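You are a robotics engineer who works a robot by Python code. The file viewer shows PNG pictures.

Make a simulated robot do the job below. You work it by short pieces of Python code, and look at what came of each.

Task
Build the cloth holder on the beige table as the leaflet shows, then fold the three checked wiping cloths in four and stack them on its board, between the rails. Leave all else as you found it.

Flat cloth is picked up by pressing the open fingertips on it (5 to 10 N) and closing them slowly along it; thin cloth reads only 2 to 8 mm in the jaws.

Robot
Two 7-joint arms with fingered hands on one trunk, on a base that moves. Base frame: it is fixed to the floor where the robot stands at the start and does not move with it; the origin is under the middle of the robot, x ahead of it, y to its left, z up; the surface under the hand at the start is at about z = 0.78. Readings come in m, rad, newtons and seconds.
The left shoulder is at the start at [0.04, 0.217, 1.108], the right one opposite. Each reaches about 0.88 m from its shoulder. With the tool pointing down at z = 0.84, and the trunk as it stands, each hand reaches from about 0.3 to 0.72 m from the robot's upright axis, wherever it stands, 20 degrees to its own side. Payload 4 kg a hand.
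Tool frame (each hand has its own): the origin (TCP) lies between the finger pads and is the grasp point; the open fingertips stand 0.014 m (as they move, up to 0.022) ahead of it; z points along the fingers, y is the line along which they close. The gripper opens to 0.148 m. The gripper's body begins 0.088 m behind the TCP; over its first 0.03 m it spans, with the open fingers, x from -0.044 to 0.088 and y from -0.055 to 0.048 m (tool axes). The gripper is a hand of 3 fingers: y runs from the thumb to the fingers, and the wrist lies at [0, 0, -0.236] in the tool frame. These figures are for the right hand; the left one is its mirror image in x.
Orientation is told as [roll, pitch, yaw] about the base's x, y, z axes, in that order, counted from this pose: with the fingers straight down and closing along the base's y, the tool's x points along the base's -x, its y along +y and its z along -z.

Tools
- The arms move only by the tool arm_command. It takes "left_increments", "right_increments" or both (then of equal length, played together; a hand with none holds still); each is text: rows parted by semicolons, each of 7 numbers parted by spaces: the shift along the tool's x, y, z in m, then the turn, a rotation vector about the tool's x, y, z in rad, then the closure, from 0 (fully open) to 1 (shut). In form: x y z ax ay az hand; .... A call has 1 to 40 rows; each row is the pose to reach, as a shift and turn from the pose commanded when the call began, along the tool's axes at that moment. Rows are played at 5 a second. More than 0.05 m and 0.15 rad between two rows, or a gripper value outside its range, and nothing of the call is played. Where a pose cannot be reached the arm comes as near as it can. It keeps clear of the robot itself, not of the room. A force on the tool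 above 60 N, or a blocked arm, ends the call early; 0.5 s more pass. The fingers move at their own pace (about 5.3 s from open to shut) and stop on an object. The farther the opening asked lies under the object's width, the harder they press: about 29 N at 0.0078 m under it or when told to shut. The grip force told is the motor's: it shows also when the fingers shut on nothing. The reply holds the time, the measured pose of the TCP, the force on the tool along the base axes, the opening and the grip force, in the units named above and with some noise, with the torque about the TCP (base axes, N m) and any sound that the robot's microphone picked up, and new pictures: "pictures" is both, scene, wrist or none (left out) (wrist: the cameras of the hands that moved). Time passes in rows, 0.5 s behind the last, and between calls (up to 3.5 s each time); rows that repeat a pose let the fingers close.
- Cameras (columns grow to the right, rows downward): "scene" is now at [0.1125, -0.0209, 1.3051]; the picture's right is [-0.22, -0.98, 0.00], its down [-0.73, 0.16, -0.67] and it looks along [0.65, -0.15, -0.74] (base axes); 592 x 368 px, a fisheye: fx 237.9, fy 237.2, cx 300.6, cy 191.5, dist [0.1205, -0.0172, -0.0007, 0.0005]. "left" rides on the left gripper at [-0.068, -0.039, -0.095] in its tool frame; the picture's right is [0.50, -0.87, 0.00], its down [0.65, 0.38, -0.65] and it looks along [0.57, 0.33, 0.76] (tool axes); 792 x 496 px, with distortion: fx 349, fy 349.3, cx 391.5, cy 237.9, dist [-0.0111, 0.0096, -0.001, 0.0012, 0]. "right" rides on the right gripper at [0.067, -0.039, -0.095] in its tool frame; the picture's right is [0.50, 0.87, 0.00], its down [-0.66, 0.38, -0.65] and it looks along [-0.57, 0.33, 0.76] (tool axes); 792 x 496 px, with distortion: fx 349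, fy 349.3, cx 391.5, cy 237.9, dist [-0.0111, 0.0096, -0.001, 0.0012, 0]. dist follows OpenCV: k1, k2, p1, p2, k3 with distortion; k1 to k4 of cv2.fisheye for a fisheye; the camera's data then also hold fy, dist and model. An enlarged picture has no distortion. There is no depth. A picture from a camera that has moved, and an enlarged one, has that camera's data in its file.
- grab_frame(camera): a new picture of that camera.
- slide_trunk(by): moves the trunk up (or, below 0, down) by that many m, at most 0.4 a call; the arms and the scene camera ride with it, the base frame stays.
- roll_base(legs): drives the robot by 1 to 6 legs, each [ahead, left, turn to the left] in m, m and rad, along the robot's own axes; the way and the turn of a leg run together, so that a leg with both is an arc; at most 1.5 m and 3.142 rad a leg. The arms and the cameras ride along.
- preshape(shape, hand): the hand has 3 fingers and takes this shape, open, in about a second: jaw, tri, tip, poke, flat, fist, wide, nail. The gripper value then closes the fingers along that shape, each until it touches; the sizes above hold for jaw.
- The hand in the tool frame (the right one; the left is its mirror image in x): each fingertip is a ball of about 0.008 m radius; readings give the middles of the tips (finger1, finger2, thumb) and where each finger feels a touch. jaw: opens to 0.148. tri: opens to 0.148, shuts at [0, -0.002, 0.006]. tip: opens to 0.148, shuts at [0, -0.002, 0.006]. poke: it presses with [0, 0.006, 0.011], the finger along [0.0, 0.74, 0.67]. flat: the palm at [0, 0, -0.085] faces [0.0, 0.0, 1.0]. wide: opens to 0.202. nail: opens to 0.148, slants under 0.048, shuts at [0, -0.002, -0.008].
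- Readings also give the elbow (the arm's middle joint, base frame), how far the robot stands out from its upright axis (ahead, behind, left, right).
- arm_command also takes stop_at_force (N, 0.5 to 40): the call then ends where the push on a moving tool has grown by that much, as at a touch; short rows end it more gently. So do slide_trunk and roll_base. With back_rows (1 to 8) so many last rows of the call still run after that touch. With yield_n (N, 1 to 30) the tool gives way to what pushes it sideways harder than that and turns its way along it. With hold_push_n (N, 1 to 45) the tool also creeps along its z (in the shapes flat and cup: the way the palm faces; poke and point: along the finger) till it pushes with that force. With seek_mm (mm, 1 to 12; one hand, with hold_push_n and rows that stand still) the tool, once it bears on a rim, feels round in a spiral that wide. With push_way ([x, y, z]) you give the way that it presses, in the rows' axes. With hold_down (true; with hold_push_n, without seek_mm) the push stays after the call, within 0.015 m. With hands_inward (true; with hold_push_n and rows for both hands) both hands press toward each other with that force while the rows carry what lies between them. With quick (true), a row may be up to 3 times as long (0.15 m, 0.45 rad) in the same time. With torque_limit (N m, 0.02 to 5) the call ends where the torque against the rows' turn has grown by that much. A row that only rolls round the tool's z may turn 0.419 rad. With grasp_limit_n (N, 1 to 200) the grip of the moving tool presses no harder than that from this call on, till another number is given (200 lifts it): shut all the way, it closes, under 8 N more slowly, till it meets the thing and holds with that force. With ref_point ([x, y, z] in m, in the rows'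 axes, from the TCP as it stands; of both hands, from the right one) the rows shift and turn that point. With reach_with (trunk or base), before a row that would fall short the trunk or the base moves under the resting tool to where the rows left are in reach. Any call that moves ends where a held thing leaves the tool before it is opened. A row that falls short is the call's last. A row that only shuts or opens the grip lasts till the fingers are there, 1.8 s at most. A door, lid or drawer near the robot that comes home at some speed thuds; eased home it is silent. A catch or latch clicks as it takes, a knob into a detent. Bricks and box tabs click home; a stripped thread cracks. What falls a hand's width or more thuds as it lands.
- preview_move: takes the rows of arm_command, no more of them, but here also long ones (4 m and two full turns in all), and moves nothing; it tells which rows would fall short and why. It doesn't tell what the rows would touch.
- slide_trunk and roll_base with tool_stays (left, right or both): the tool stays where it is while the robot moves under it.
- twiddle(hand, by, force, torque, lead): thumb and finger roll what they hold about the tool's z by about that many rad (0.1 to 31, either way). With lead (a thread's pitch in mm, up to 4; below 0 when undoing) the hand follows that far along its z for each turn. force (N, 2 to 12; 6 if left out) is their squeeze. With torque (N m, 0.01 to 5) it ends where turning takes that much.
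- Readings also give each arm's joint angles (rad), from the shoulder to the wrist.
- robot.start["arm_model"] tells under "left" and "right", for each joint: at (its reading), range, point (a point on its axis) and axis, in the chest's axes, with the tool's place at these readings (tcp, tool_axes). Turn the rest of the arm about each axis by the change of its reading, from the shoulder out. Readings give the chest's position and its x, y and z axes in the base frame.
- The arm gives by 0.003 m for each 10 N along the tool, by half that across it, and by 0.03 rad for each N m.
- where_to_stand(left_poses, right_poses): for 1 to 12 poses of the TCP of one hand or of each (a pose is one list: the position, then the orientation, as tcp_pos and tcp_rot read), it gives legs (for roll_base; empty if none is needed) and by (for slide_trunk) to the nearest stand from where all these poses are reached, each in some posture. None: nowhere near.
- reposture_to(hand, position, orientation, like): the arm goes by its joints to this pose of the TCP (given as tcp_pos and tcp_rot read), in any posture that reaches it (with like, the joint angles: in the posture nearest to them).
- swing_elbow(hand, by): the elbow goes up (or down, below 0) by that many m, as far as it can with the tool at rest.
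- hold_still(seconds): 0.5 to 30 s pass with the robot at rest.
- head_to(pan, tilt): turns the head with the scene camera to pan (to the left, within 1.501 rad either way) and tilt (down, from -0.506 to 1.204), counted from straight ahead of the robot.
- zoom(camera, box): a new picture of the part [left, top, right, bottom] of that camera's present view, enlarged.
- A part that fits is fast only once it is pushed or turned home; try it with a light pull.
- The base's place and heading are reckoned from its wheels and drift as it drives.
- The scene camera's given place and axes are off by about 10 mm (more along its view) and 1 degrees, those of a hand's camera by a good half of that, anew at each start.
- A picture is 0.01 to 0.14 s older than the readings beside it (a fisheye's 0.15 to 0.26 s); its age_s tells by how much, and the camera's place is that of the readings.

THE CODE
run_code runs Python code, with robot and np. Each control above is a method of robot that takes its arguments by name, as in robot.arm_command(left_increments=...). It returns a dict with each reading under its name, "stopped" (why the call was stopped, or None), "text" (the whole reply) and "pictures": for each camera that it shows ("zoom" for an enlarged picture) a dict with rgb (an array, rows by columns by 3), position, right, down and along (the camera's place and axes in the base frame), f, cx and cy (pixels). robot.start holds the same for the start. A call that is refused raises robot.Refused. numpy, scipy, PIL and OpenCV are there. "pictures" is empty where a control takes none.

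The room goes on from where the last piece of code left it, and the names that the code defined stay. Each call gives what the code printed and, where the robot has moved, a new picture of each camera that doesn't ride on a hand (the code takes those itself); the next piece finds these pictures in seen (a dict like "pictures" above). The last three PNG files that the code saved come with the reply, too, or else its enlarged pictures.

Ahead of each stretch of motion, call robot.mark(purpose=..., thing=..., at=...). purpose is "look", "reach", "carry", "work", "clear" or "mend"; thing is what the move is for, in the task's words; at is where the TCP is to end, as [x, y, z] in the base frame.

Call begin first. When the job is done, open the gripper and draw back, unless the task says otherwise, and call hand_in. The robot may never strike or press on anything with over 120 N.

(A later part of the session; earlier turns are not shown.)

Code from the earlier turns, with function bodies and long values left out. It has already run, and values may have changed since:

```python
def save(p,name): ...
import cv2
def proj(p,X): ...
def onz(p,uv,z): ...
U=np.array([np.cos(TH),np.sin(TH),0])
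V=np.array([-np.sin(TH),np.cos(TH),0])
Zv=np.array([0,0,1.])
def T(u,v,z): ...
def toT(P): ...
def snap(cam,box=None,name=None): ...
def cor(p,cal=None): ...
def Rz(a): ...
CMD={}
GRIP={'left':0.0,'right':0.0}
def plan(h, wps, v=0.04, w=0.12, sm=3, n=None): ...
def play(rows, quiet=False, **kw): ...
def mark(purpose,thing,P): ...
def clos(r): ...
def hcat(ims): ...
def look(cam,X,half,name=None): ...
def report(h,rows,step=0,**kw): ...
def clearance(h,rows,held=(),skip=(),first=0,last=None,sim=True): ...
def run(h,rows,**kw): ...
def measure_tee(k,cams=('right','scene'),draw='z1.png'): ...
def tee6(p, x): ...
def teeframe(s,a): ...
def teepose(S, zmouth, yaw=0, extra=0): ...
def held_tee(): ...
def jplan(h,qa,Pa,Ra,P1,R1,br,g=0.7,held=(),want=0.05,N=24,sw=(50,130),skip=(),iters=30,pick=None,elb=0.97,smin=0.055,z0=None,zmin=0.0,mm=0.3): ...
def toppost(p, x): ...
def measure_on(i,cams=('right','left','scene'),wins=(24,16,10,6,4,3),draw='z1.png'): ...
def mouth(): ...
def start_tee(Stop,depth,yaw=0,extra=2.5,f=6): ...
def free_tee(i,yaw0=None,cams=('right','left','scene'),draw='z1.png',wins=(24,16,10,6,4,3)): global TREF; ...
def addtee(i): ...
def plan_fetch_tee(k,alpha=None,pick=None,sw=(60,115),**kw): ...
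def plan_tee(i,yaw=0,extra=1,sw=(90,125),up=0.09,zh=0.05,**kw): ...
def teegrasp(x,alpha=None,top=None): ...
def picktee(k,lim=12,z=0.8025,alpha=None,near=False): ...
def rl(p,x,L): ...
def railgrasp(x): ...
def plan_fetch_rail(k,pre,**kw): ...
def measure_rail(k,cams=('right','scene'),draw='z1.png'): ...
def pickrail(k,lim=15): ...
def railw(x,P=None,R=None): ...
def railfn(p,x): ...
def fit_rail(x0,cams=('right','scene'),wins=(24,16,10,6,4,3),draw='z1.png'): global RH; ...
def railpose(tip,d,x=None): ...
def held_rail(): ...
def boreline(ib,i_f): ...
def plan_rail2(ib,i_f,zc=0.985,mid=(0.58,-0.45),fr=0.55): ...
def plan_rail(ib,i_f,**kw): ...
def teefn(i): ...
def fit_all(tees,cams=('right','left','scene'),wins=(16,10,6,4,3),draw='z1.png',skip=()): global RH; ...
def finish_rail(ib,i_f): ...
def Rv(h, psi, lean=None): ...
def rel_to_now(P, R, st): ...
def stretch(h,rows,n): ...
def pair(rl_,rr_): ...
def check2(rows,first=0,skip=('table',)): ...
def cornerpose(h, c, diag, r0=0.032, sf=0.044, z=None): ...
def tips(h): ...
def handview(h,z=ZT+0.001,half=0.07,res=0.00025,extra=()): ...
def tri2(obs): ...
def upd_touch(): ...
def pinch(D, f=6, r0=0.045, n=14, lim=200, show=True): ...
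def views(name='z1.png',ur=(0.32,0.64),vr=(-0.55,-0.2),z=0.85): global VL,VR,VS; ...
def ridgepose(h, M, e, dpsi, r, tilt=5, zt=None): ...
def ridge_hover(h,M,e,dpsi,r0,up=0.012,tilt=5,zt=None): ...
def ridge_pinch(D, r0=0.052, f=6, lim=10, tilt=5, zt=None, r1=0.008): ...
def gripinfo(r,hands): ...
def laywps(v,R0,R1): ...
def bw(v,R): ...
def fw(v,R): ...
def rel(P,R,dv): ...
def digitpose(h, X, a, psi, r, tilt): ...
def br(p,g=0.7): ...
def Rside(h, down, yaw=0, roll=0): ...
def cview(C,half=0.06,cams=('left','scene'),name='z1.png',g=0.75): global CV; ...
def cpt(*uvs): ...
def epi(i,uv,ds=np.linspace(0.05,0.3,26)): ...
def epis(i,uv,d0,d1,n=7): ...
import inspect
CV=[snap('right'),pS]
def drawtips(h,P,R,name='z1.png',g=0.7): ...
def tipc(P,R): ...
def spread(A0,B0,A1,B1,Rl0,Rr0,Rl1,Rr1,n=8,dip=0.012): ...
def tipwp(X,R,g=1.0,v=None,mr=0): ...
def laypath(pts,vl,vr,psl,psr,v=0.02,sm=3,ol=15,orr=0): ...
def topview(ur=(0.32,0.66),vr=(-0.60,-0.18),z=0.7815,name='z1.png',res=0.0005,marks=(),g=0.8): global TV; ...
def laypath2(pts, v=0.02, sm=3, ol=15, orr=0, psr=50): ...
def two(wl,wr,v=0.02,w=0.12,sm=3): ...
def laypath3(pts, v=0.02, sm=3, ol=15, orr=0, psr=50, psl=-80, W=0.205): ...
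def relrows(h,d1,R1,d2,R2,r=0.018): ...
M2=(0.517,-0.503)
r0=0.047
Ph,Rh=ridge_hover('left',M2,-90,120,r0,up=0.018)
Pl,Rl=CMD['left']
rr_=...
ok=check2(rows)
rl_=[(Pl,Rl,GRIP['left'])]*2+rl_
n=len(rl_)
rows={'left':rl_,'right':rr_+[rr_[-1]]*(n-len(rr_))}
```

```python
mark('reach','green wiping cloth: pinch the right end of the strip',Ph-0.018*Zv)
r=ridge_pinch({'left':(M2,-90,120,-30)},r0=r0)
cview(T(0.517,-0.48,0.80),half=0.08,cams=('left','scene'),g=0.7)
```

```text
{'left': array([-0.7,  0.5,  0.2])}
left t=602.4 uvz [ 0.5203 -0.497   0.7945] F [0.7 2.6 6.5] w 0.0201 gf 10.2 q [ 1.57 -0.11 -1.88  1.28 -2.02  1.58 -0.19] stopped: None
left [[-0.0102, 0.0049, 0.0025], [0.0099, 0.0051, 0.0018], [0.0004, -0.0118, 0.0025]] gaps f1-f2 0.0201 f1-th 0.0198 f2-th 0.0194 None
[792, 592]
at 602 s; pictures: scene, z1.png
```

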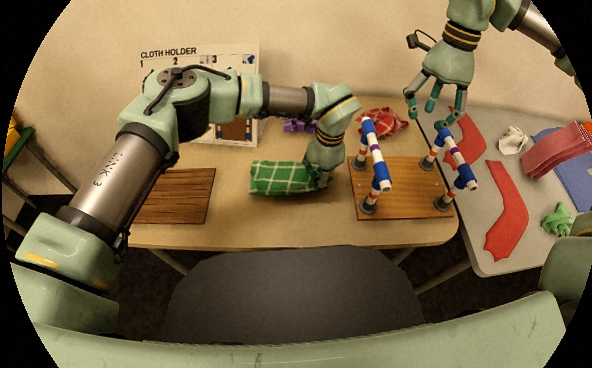

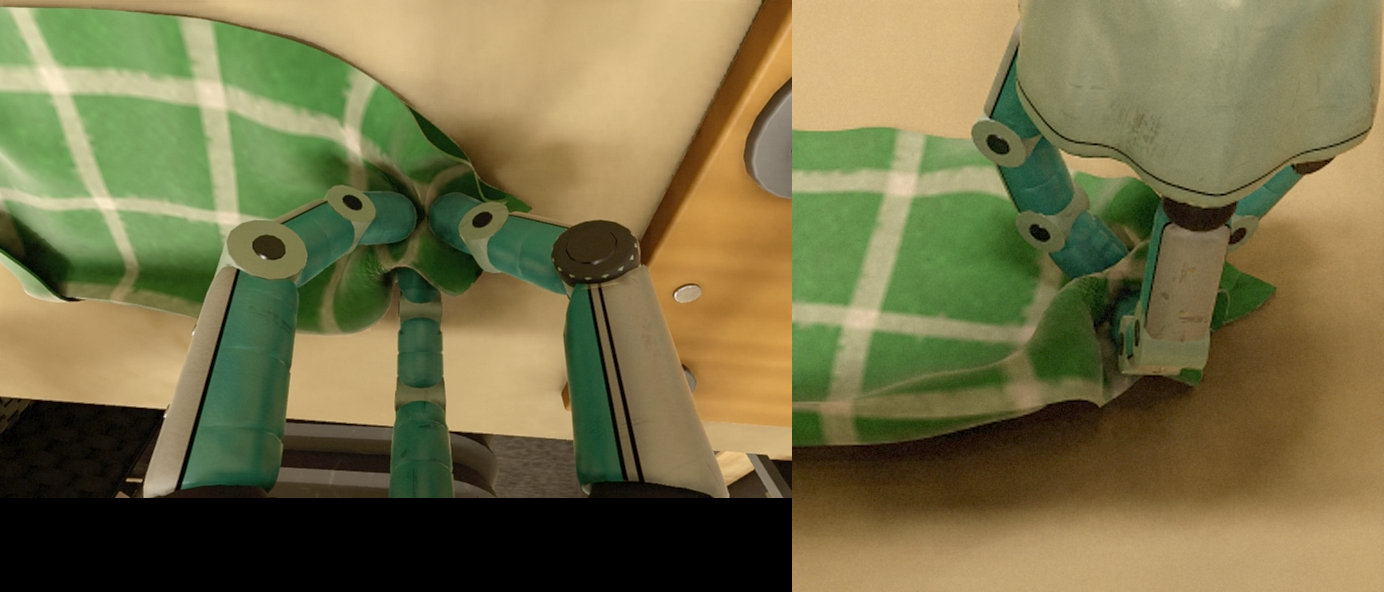

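```python
topview(); print([np.round(t,3) for t in tips('left')])
```

```text
[array([ 0.527, -0.487,  0.793]), array([ 0.509, -0.497,  0.792]), array([ 0.526, -0.507,  0.791])]
at 602 s; pictures: z1.png
```

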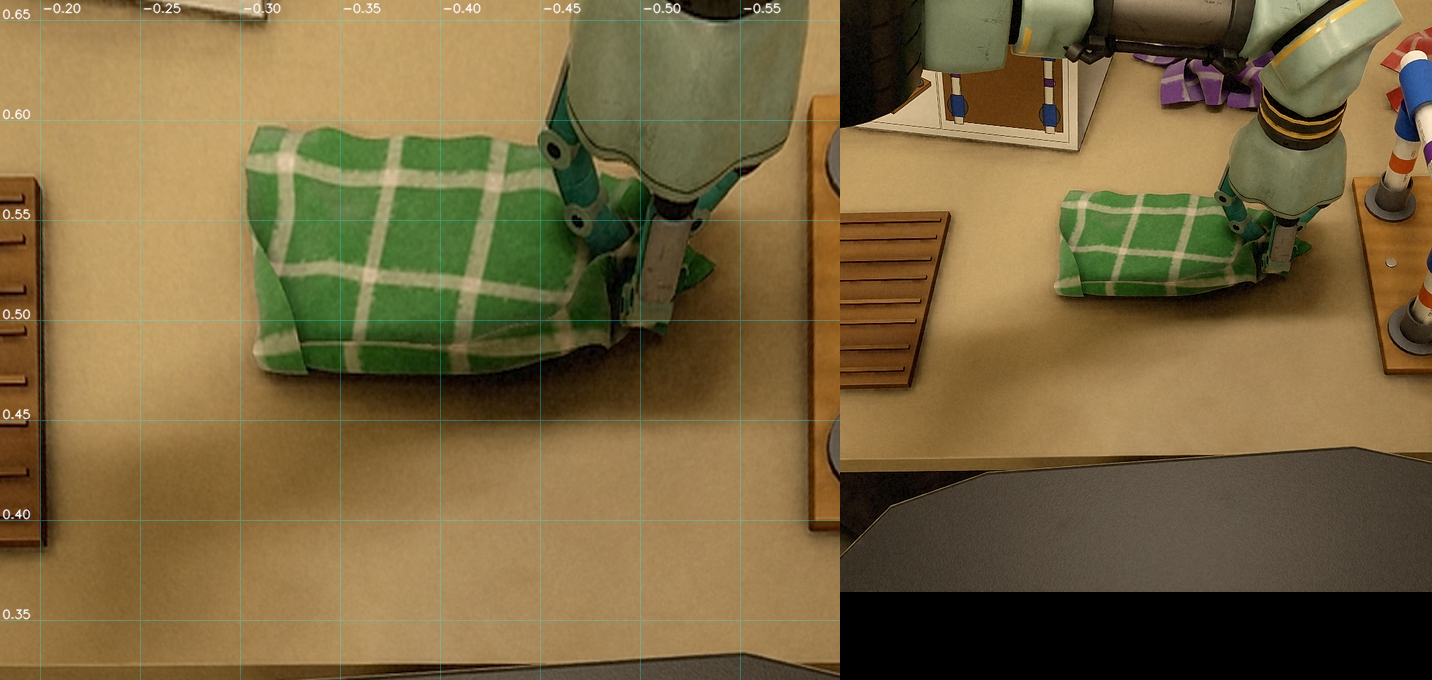

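```python
Pl,Rl=CMD['left']
wl=[tipwp(T(0.522,-0.49,0.83),Rv('left',0,(0,3)),1.0),tipwp(T(0.526,-0.465,0.875),Rv('left',0,(0,25)),1.0),tipwp(T(0.528,-0.425,0.885),Rv('left',0,(0,42)),1.0)]
rl_=plan('left',wl,v=0.012,w=0.08,sm=3); print(report('left',rl_),clearance('left',rl_))
mark('work','green wiping cloth: second fold',T(0.53,-0.35,0.83))
r=run('left',rl_); gripinfo(r,['left']); topview()
pL=snap('left'); pR=look('right',[T(u,v,0.8) for u in (0.44,0.6) for v in (-0.28,-0.55)],10); save(hcat([pL['rgb'],pR['rgb']]),'z2.png')
```

```text
{'n': 16, 'q': array([ 1.34,  0.53, -1.39,  1.65, -1.68,  1.21, -0.46]), 'margin': 0.3, 'j': 2, 'err': 0.0008, 'elbz': 1.053, 'elb': array([ 0.35, -0.04,  1.05]), 'dq': 0.06, 'tcpz': 0.795} {'table': (-0.0, 0, 'tip'), 'leaflet': (0.041, 15, 'cam'), 'post2': (0.044, 0, 'pip'), 'tee2': (0.045, 0, 'palm'), 'railL': (0.045, 0, 'palm'), 'board': (0.048, 0, 'pip')}
  off by left 0.0035 0.006
left t=606.1 uvz [ 0.5276 -0.4218  0.8861] F [ 1.5 -2.1  0.5] w 0.0172 gf 9.8 q [ 1.34  0.53 -1.4   1.64 -1.68  1.2  -0.45] stopped: None
elbow [ 0.356 -0.041  1.052]
left [[-0.0096, 0.0042, 0.0034], [0.0097, 0.0046, 0.0029], [0.0004, -0.0118, 0.0025]] gaps f1-f2 0.0193 f1-th 0.0189 f2-th 0.0189 None
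at 606 s; pictures: scene, z1.png, z2.png
```

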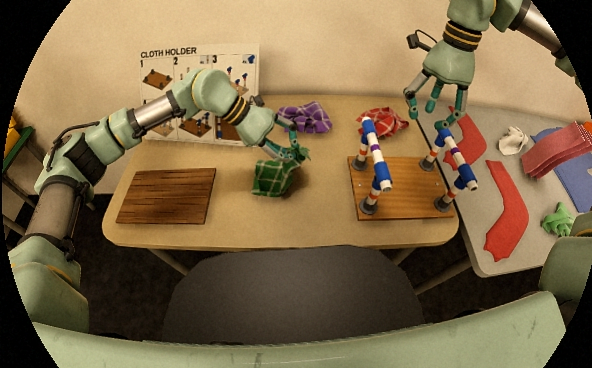

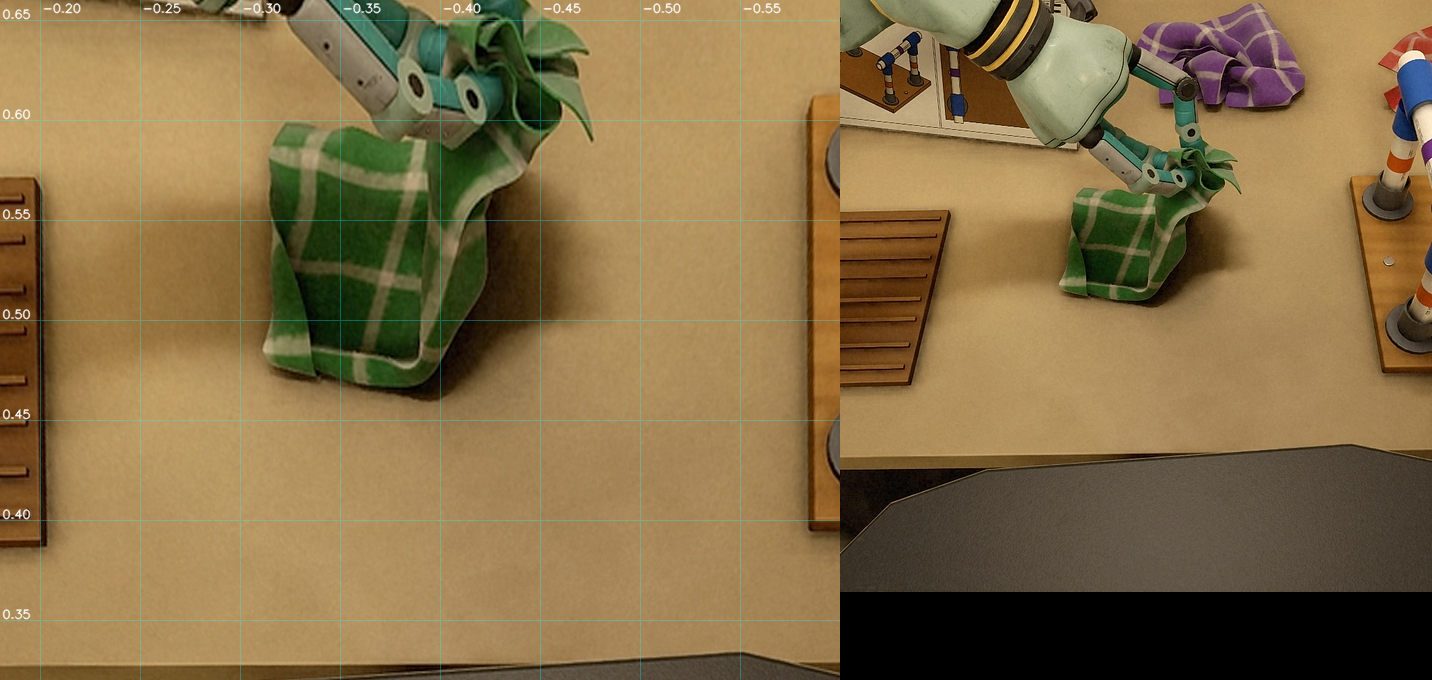

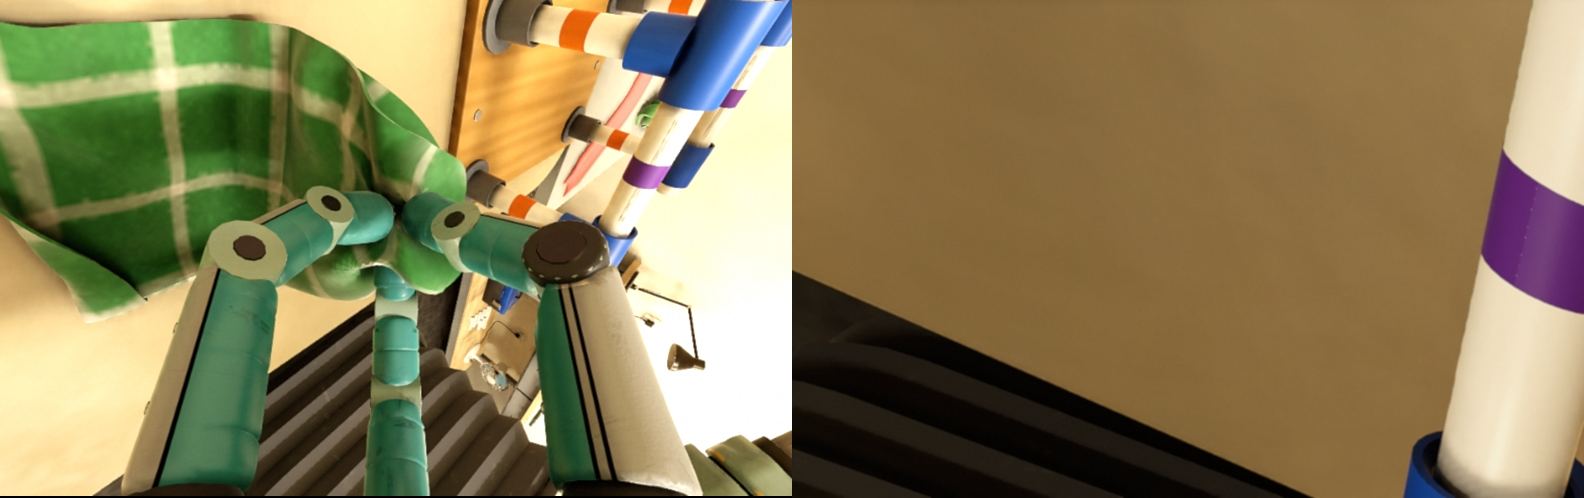

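```python
wl=[tipwp(T(0.53,-0.405,0.862),Rv('left',0,(0,55)),1.0),tipwp(T(0.533,-0.38,0.843),Rv('left',0,(0,66)),1.0),tipwp(T(0.535,-0.357,0.834),Rv('left',0,(0,73)),1.0)]
rl_=plan('left',wl,v=0.01,w=0.07,sm=3); print(report('left',rl_),clearance('left',rl_))
```

```text
{'n': 13, 'q': array([ 0.89,  0.64, -1.07,  1.35, -1.17,  1.23, -1.29]), 'margin': 0.87, 'j': 4, 'err': 0.0007, 'elbz': 0.938, 'elb': array([ 0.28, -0.01,  0.94]), 'dq': 0.09, 'tcpz': 0.836} {'table': (0.013, 12, 'pip'), 'leaflet': (0.014, 12, 'cam'), 'rack': (0.019, 12, 'palm')}
at 606 s; pictures: none, as the robot has not moved
```

```python
wl=[tipwp(T(0.53,-0.405,0.862),Rz(0.03)@Rv('left',-4,(0,55)),1.0),tipwp(T(0.532,-0.38,0.844),Rz(0.08)@Rv('left',-8,(0,65)),1.0),tipwp(T(0.533,-0.358,0.836),Rz(0.12)@Rv('left',-12,(0,72)),1.0)]
rl_=plan('left',wl,v=0.01,w=0.07,sm=3); print(report('left',rl_),clearance('left',rl_))
r=run('left',rl_); gripinfo(r,['left']); topview()
pL=snap('left'); save(pL,'z2.png')
```

```text
{'n': 12, 'q': array([ 0.83,  0.69, -1.03,  1.51, -1.22,  1.03, -1.28]), 'margin': 0.87, 'j': 4, 'err': 0.0008, 'elbz': 0.932, 'elb': array([0.26, 0.01, 0.93]), 'dq': 0.1, 'tcpz': 0.838} {'table': (0.022, 11, 'pip'), 'rack': (0.023, 11, 'palm'), 'leaflet': (0.031, 6, 'cam')}
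  off by left 0.003 0.005
left t=609.4 uvz [ 0.5318 -0.3522  0.8349] F [ 3.4 -1.5  1.3] w 0.0172 gf 9.9 q [ 0.83  0.69 -1.03  1.52 -1.22  1.02 -1.28] stopped: None
elbow [0.258 0.009 0.932]
left [[-0.0096, 0.0042, 0.0034], [0.0102, 0.0033, 0.0026], [0.0004, -0.0118, 0.0025]] gaps f1-f2 0.0198 f1-th 0.0189 f2-th 0.0180 None
at 609 s; pictures: scene, z1.png, z2.png
```

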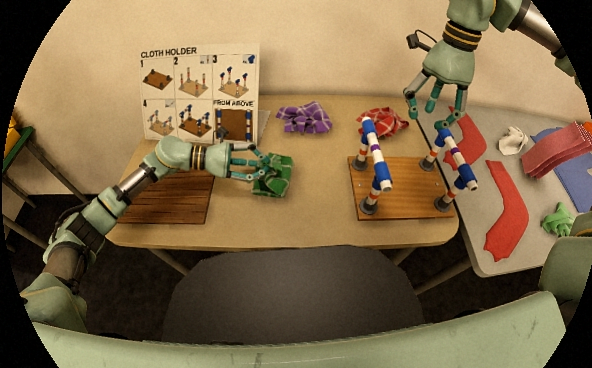

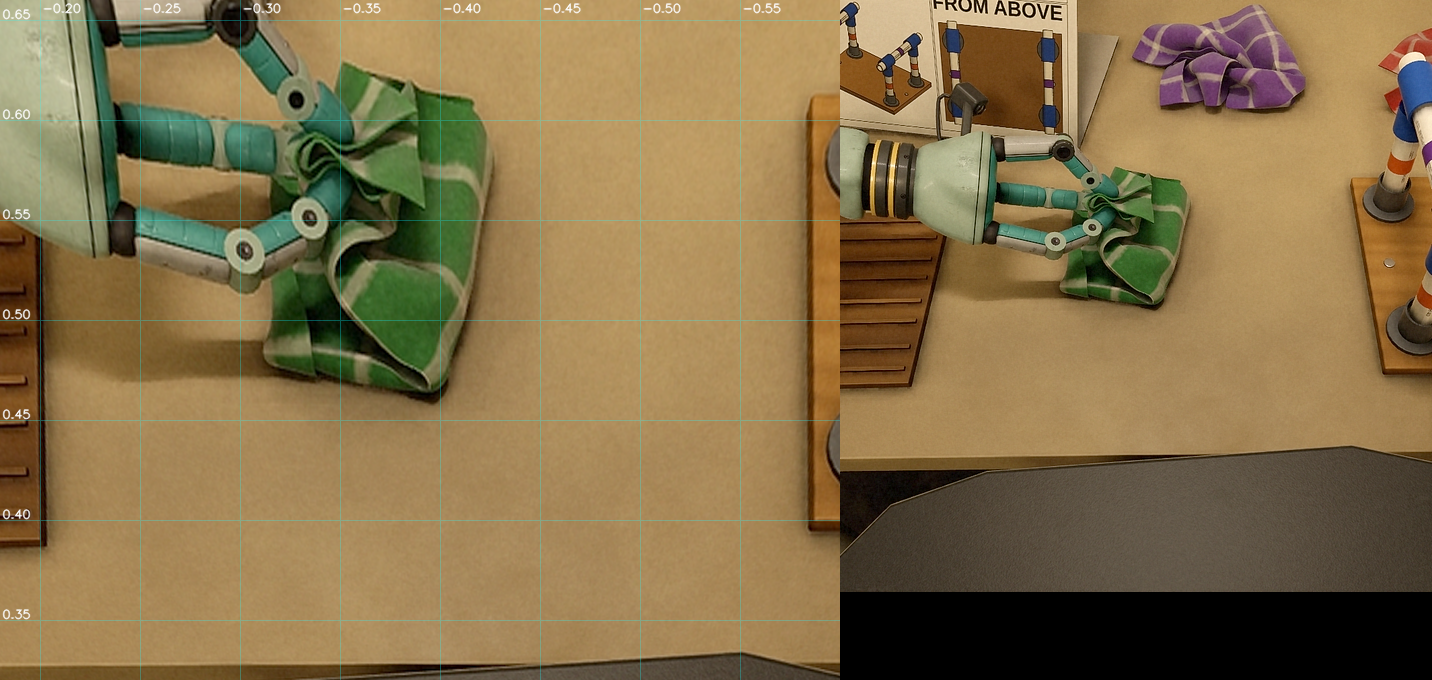

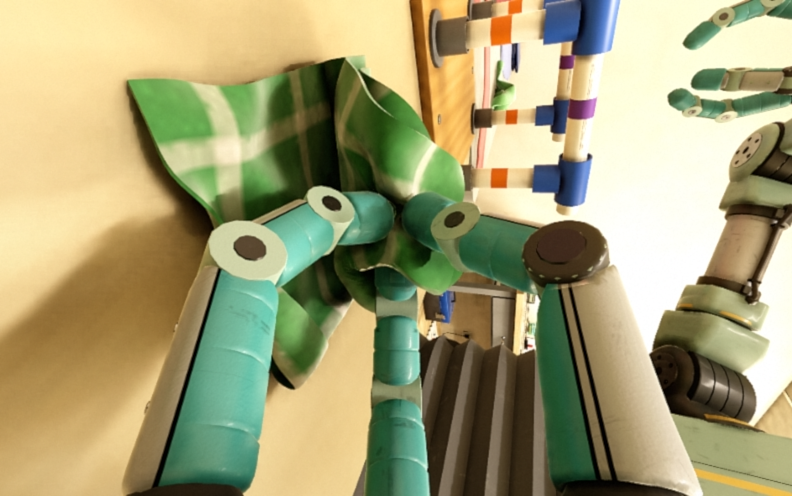

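```python
Pl,Rl=CMD['left']; GRIP['left']=clos(0.016)
rl_=plan('left',[(Pl+0.003*V,Rl,clos(0.022),0.02,2),(Pl+0.025*V+0.004*Zv,Rl,clos(0.027),0.008),(Pl+0.055*V+0.03*Zv,Rl,clos(0.027),0.014)],sm=2)
print(report('left',rl_),clearance('left',rl_))
mark('clear','green wiping cloth',rl_[-1][0])
r=run('left',rl_); topview()
pL=snap('left'); save(pL,'z2.png')
```

```text
{'n': 10, 'q': array([ 0.86,  0.8 , -0.99,  1.51, -1.17,  1.14, -1.35]), 'margin': 1.0, 'j': 4, 'err': 0.0004, 'elbz': 0.932, 'elb': array([0.25, 0.04, 0.96]), 'dq': 0.02, 'tcpz': 0.838} {'rack': (0.017, 5, 'palm'), 'table': (0.02, 1, 'pip'), 'leaflet': (0.035, 1, 'cam')}
  off by left 0.0033 0.003
left t=611.9 uvz [ 0.5322 -0.2983  0.8647] F [ 3.3 -2.1  0.7] w 0.0376 gf 0.1 q [ 0.86  0.79 -0.99  1.51 -1.18  1.14 -1.35] stopped: None
elbow [0.246 0.036 0.955]
at 612 s; pictures: scene, z1.png, z2.png
```

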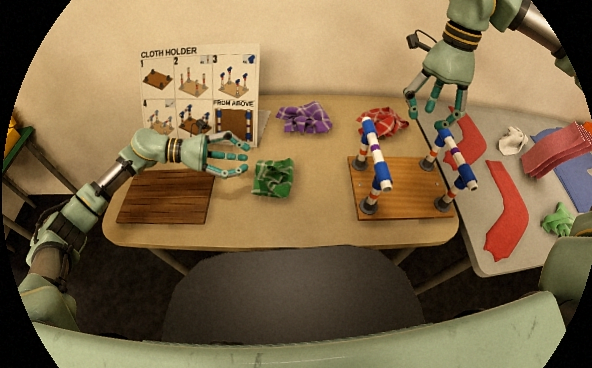

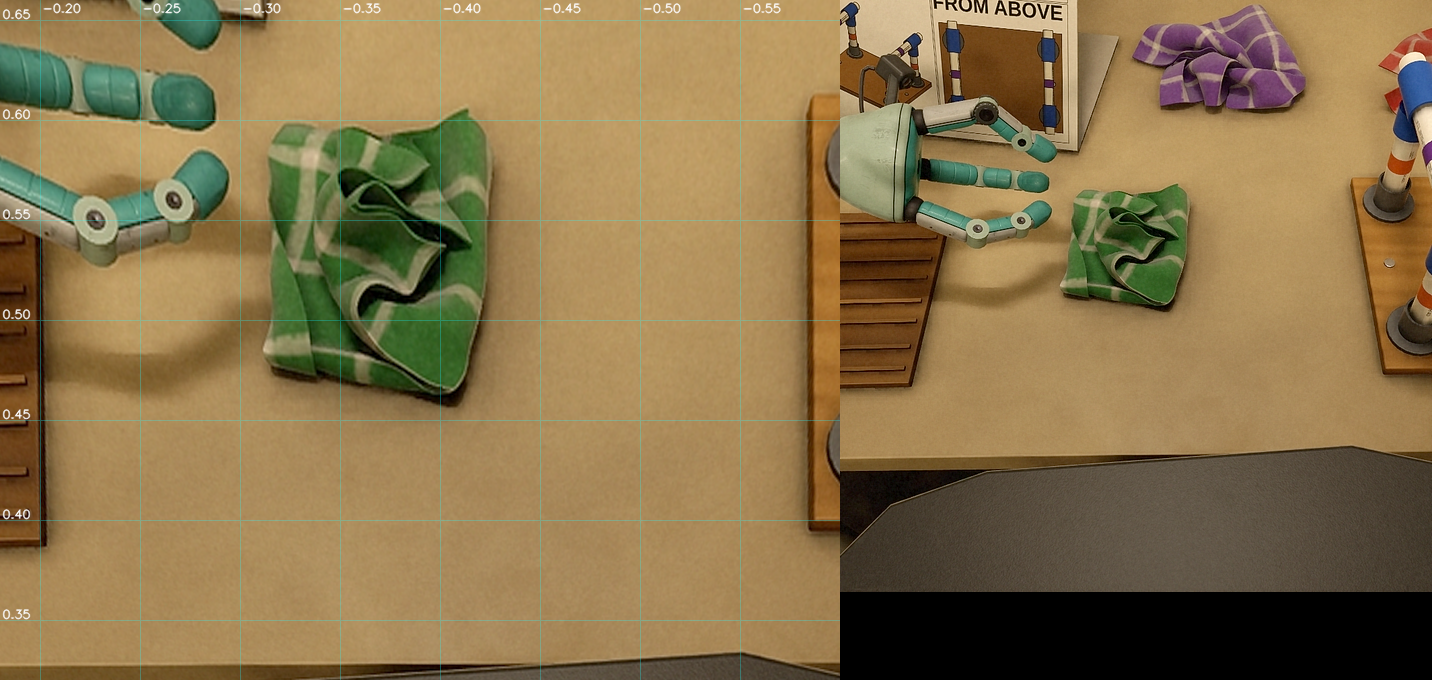

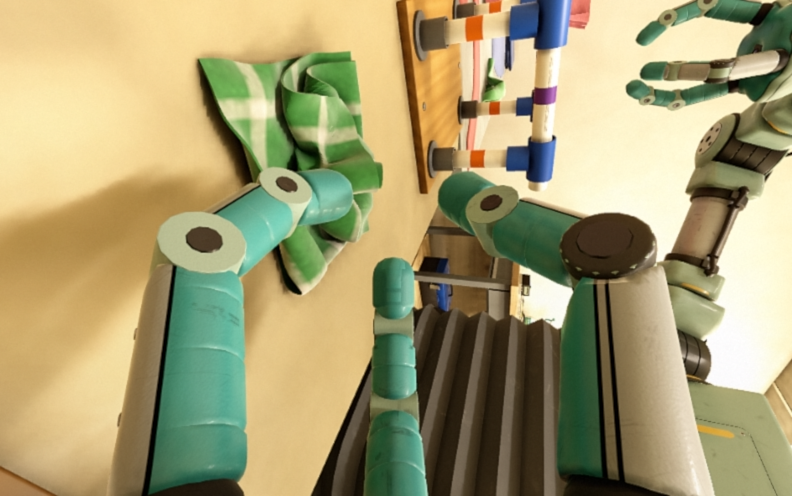

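```python
cview(T(0.53,-0.37,0.80),half=0.075,cams=('left','scene'),g=0.7)
a=look('scene',[T(0.53,-0.37,0.81)+0.045*x for x in (U,-U,V,-V,Zv,-Zv)],0); save(cv2.resize(br(a,0.65),None,fx=1.6,fy=1.6,interpolation=cv2.INTER_CUBIC),'z2.png')
```

```text
[792, 592]
at 612 s; pictures: z1.png, z2.png
```

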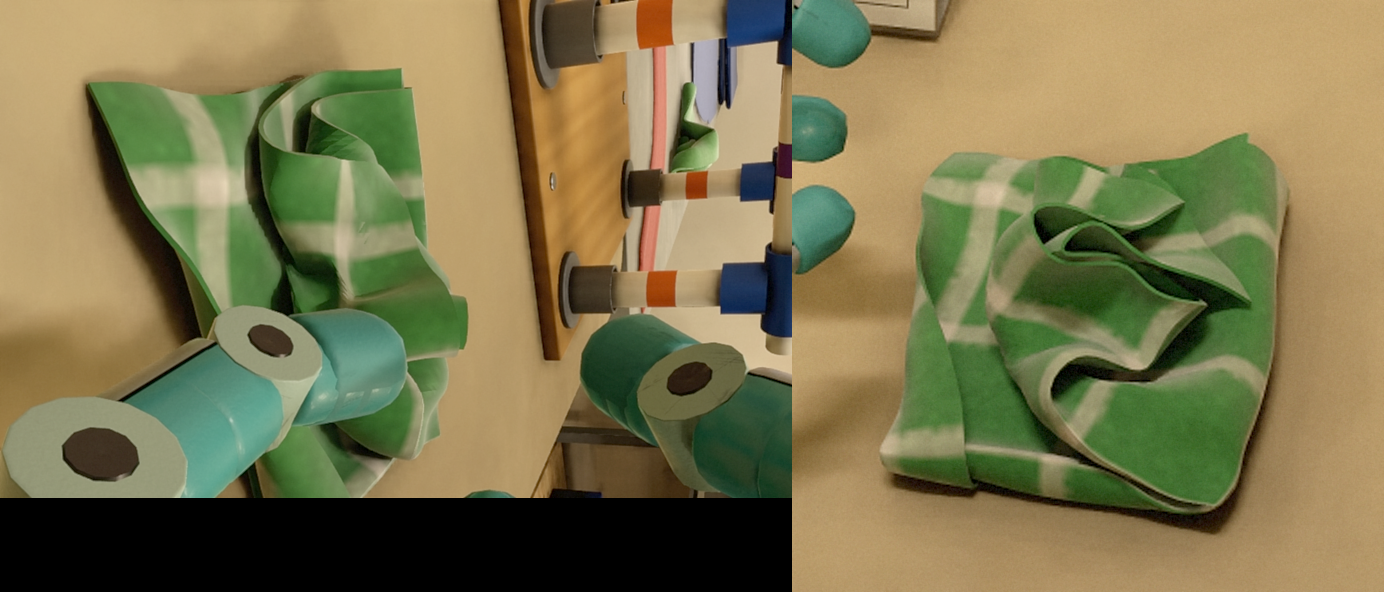

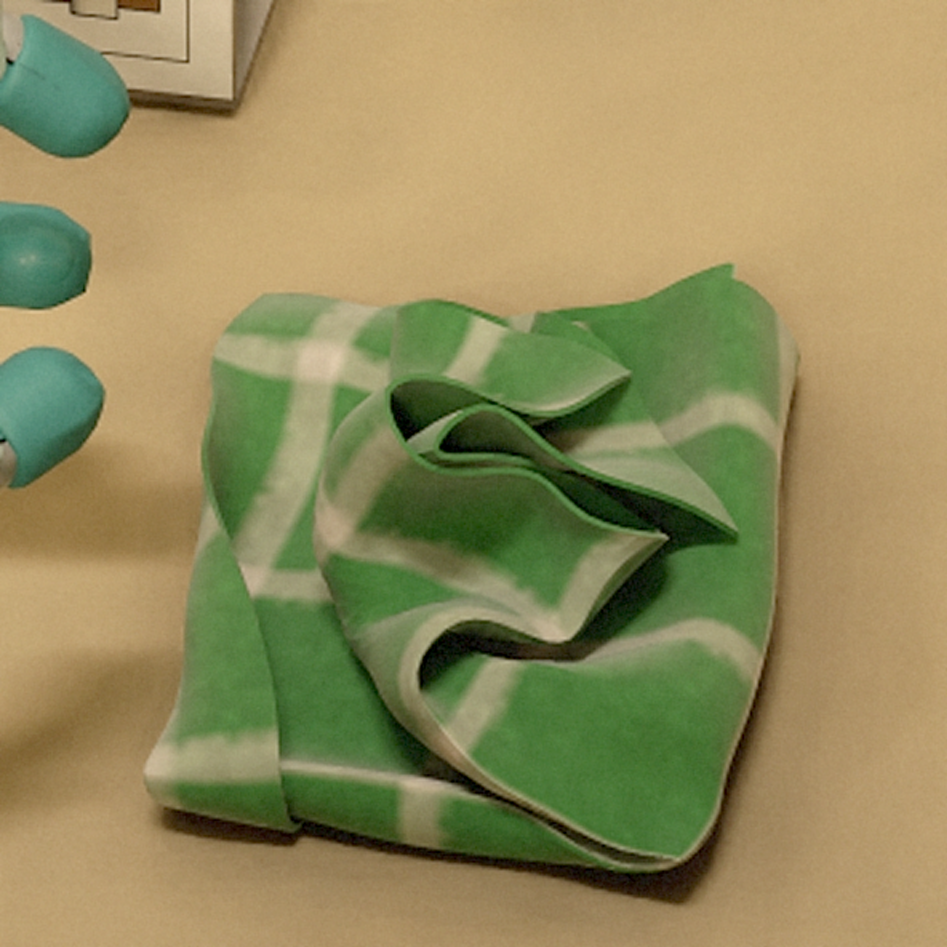

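```python
for nm,uv in (('C1',(1207,305)),('C2',(1250,303)),('C3',(1184,203)),('top',(1035,215)),('kink',(1143,368)),('foldfar',(1247,135)),('nearloop',(1043,385))):
    p=CV[1]; o=np.array(cor(p)['position']); 
    print(nm)
    for z in (0.79,0.80,0.81,0.82,0.83,0.84):
        X=onz(cor(p),(uv[0]-792,uv[1]),z); print('    ',np.round(toT(X),3),np.round(proj(cor(CV[0]),np.array([X]))[0]))
```

```text
C1
Traceback (most recent call last):
  File "code249", line 5, in <module>
    X=onz(cor(p),(uv[0]-792,uv[1]),z); print('    ',np.round(toT(X),3),np.round(proj(cor(CV[0]),np.array([X]))[0]))
                                                                                ~~~~^^^^^^^^^^^^^^^^^^^^^^^^^^
  File "code5", line 17, in proj
    z=np.maximum(c[:,2],1e-4); x=c[:,0]/z; y=c[:,1]/z
                 ~^^^^^
IndexError: index 2 is out of bounds for axis 1 with size 1
at 612 s; pictures: none, as the robot has not moved
```

```python
def zs(i,uv,zz=(0.79,0.80,0.81,0.82,0.83,0.84),nm=''):
    off=[0,CV[0]['rgb'].shape[1]]; j=1-i; s=nm+' '
    for z in zz:
        X=np.array(onz(cor(CV[i]),(uv[0]-off[i],uv[1]),z)).reshape(3); s+='%s->%s  '%(np.round(toT(X),3).tolist(),(np.round(proj(cor(CV[j]),X[None])[0])+[off[j],0]).astype(int).tolist())
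    print(s)
for nm,uv in (('C1',(1207,305)),('C2',(1250,303)),('C3',(1184,203)),('top',(1035,215)),('kink',(1143,368)),('foldfar',(1247,135)),('nearloop',(1043,385))): zs(1,uv,nm=nm)
```

```text
C1 [0.53, -0.404, 0.79]->[386, 258]  [0.522, -0.404, 0.8]->[419, 279]  [0.514, -0.405, 0.81]->[451, 300]  [0.506, -0.406, 0.82]->[483, 321]  [0.498, -0.406, 0.83]->[515, 341]  [0.49, -0.407, 0.84]->[546, 361]  
C2 [0.53, -0.416, 0.79]->[401, 242]  [0.523, -0.417, 0.8]->[432, 263]  [0.515, -0.417, 0.81]->[463, 284]  [0.507, -0.417, 0.82]->[494, 304]  [0.499, -0.418, 0.83]->[524, 324]  [0.491, -0.418, 0.84]->[554, 344]  
C3 [0.569, -0.396, 0.79]->[343, 138]  [0.56, -0.397, 0.8]->[381, 166]  [0.552, -0.397, 0.81]->[419, 193]  [0.543, -0.398, 0.82]->[456, 219]  [0.534, -0.399, 0.83]->[492, 245]  [0.526, -0.4, 0.84]->[527, 270]  
top [0.565, -0.351, 0.79]->[263, 202]  [0.556, -0.353, 0.8]->[311, 232]  [0.547, -0.354, 0.81]->[357, 261]  [0.539, -0.356, 0.82]->[401, 289]  [0.53, -0.358, 0.83]->[445, 316]  [0.522, -0.359, 0.84]->[487, 343]  
kink [0.507, -0.386, 0.79]->[379, 344]  [0.499, -0.387, 0.8]->[412, 363]  [0.492, -0.388, 0.81]->[445, 382]  [0.485, -0.389, 0.82]->[477, 401]  [0.477, -0.39, 0.83]->[509, 419]  [0.47, -0.391, 0.84]->[540, 437]  
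foldfar [0.597, -0.414, 0.79]->[348, 22]  [0.588, -0.415, 0.8]->[386, 53]  [0.578, -0.415, 0.81]->[424, 84]  [0.569, -0.416, 0.82]->[461, 113]  [0.56, -0.416, 0.83]->[497, 143]  [0.551, -0.417, 0.84]->[533, 171]  
nearloop [0.501, -0.358, 0.79]->[344, 404]  [0.494, -0.359, 0.8]->[380, 423]  [0.486, -0.361, 0.81]->[416, 442]  [0.479, -0.362, 0.82]->[452, 460]  [0.472, -0.364, 0.83]->[487, 478]  [0.464, -0.365, 0.84]->[521, 496]
at 612 s; pictures: none, as the robot has not moved
```

```python
Pl,Rl=CMD['left']
rl_=plan('left',[(T(0.47,-0.19,0.97),Rv('left',0,(0,55)),clos(0.024))],v=0.02,sm=3)
Rw=Rv('right',-30,(0,-22))
rr_=plan('right',[(T(0.515,-0.53,1.0),Rv('right',0,(0,-12)),clos(0.015)),(T(0.524,-0.45,0.885),Rw,clos(0.009)),tipwp(T(0.525,-0.425,0.832),Rw,clos(0.009),0.015),tipwp(T(0.527,-0.375,0.823),Rw,clos(0.009),0.008),tipwp(T(0.528,-0.335,0.812),Rv('right',-30,(0,-15)),clos(0.009),0.008)],v=0.03,sm=3)
n=len(rr_); rows={'left':rl_+[rl_[-1]]*(n-len(rl_)),'right':rr_}; ok=check2(rows)
```

```text
hands (0.114, 28, 'tip', 'palm')
left {'n': 29, 'q': array([ 1.19,  1.09, -1.08,  1.69, -1.32,  1.53, -1.07]), 'margin': 0.83, 'j': 4, 'err': 0.0007, 'elbz': 0.956, 'elb': array([0.21, 0.1 , 1.06]), 'dq': 0.06, 'tcpz': 0.869}
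     {'rack': (0.033, 0, 'pip'), 'leaflet': (0.048, 0, 'cam')}
right {'n': 29, 'q': array([ 1.42,  0.17, -1.58,  1.46, -2.11,  1.5 ,  0.39]), 'margin': 0.57, 'j': 2, 'err': 0.0015, 'elbz': 1.054, 'elb': array([ 0.43, -0.66,  1.07]), 'dq': 0.16, 'tcpz': 0.818}
     {'tee2': (0.048, 9, 'pip'), 'railL': (0.051, 9, 'pip'), 'tee3': (0.059, 22, 'arm0.3')}
every row is in reach
left fingertips at the last pose, as now bent (base frame): [[0.512, -0.07, 0.945], [0.476, -0.092, 0.964], [0.518, -0.096, 0.983]]
right fingertips at the last pose, as now bent (base frame): [[0.597, -0.236, 0.805], [0.562, -0.2, 0.816], [0.613, -0.188, 0.816]]
at 612 s; pictures: scene
```

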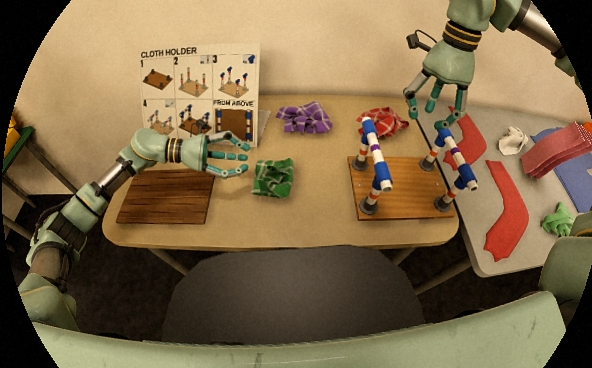

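```python
mark('work','green wiping cloth: smooth the folded end forward',rr_[-1][0])
r=play(rows)
cview(T(0.53,-0.36,0.80),half=0.075,cams=('right','scene'),g=0.7)
```

```text
left t=618.8 uvz [ 0.4705 -0.1899  0.9672] F [ 2.3 -2.4  0.9] w 0.0323 gf 0.0 q [ 1.19  1.08 -1.07  1.69 -1.32  1.54 -1.07] stopped: None
right t=618.8 uvz [ 0.5295 -0.3367  0.8179] F [-0.3 -0.   0.9] w 0.0 gf 9.7 q [ 1.42  0.18 -1.58  1.46 -2.1   1.5   0.38] stopped: None
[792, 592]
at 619 s; pictures: scene, z1.png
```

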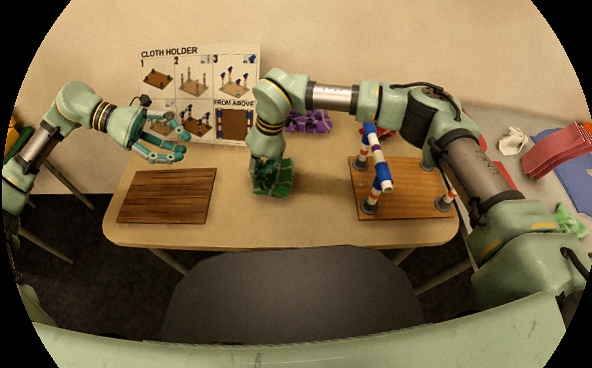

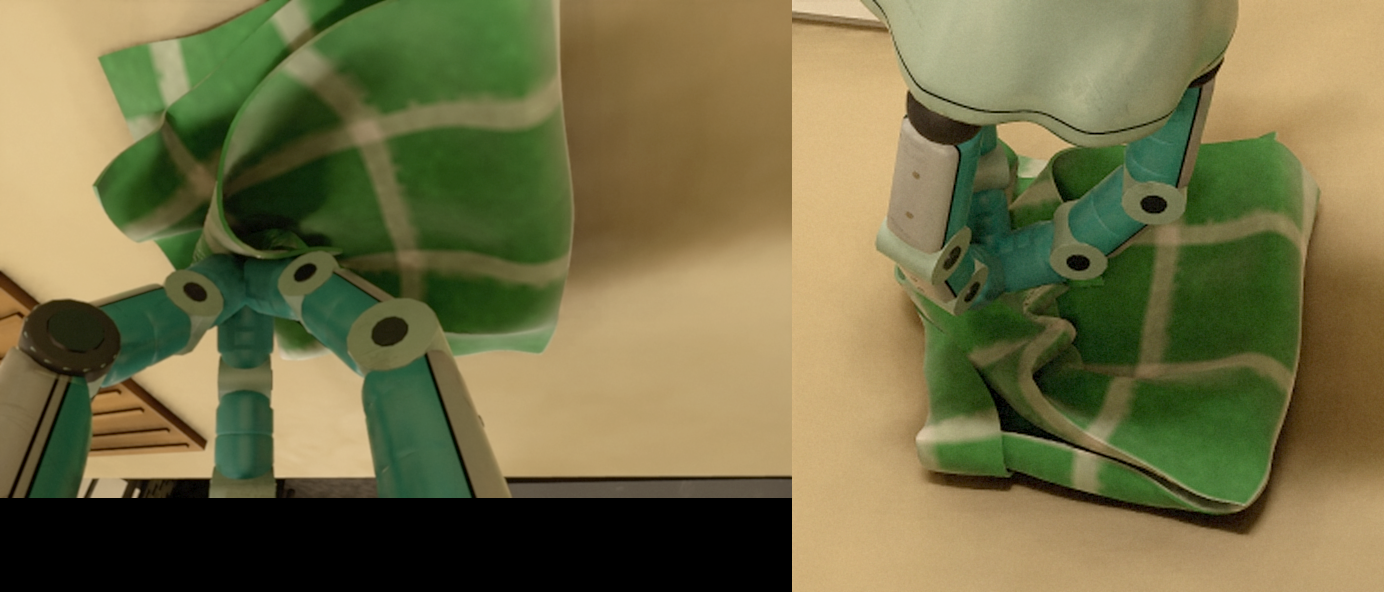

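```python
wr=[tipwp(T(0.529,-0.325,0.806),Rv('right',-30,(0,-8)),clos(0.016),0.005,3),tipwp(T(0.53,-0.315,0.801),Rv('right',-30,(0,0)),clos(0.035),0.005,6),tipwp(T(0.531,-0.312,0.799),Rv('right',-30,(0,2)),clos(0.055),0.005,7)]
rr_=plan('right',wr,sm=2); print(report('right',rr_),clearance('right',rr_))
r=run('right',rr_)
cview(T(0.53,-0.345,0.80),half=0.085,cams=('right','scene'),g=0.7)
```

```text
{'n': 18, 'q': array([ 1.51, -0.1 , -1.75,  1.13, -2.09,  1.7 ,  0.27]), 'margin': 0.3, 'j': 2, 'err': 0.0004, 'elbz': 1.068, 'elb': array([ 0.43, -0.56,  1.09]), 'dq': 0.04, 'tcpz': 0.805} {'table': (0.009, 16, 'tip'), 'leaflet': (0.036, 16, 'cam'), 'other': (0.049, 17, 'wrist')}
right t=622.7 uvz [ 0.5326 -0.3116  0.8058] F [-0.5 -1.1  0.5] w 0.0927 gf 0.1 q [ 1.51 -0.1  -1.75  1.13 -2.08  1.7   0.26] stopped: None
elbow [ 0.426 -0.561  1.095]
[792, 592]
at 623 s; pictures: scene, z1.png
```

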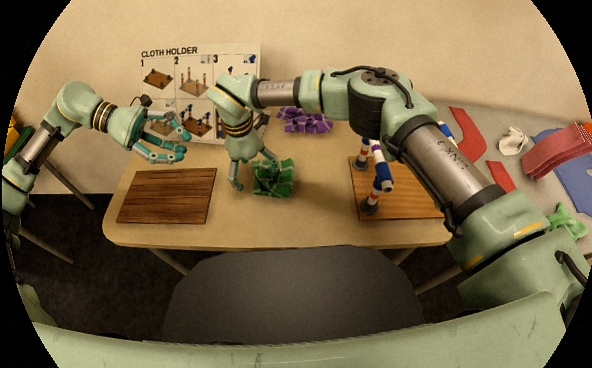

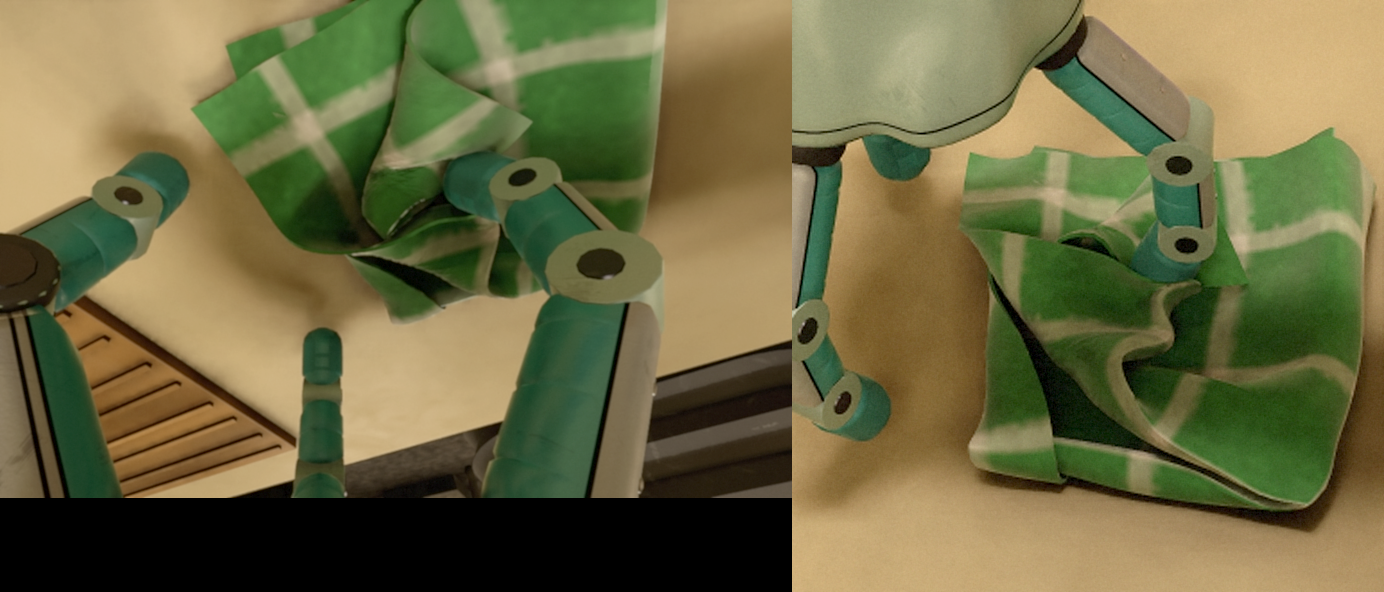

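```python
Pr,Rr=CMD['right']
r=run('right',plan('right',[(Pr+0.04*Zv,Rr,clos(0.055))],v=0.012,sm=2))
cview(T(0.53,-0.355,0.80),half=0.07,cams=('right','scene'),g=0.7); topview(name='z2.png',ur=(0.42,0.64),vr=(-0.47,-0.25),z=0.795,res=0.0003)
```

```text
right t=624.3 uvz [ 0.5326 -0.3116  0.8448] F [-0.7 -0.5  0.2] w 0.0931 gf 0.2 q [ 1.58 -0.09 -1.73  1.16 -2.05  1.75  0.25] stopped: None
elbow [ 0.428 -0.565  1.121]
[792, 592]
at 624 s; pictures: scene, z1.png, z2.png
```

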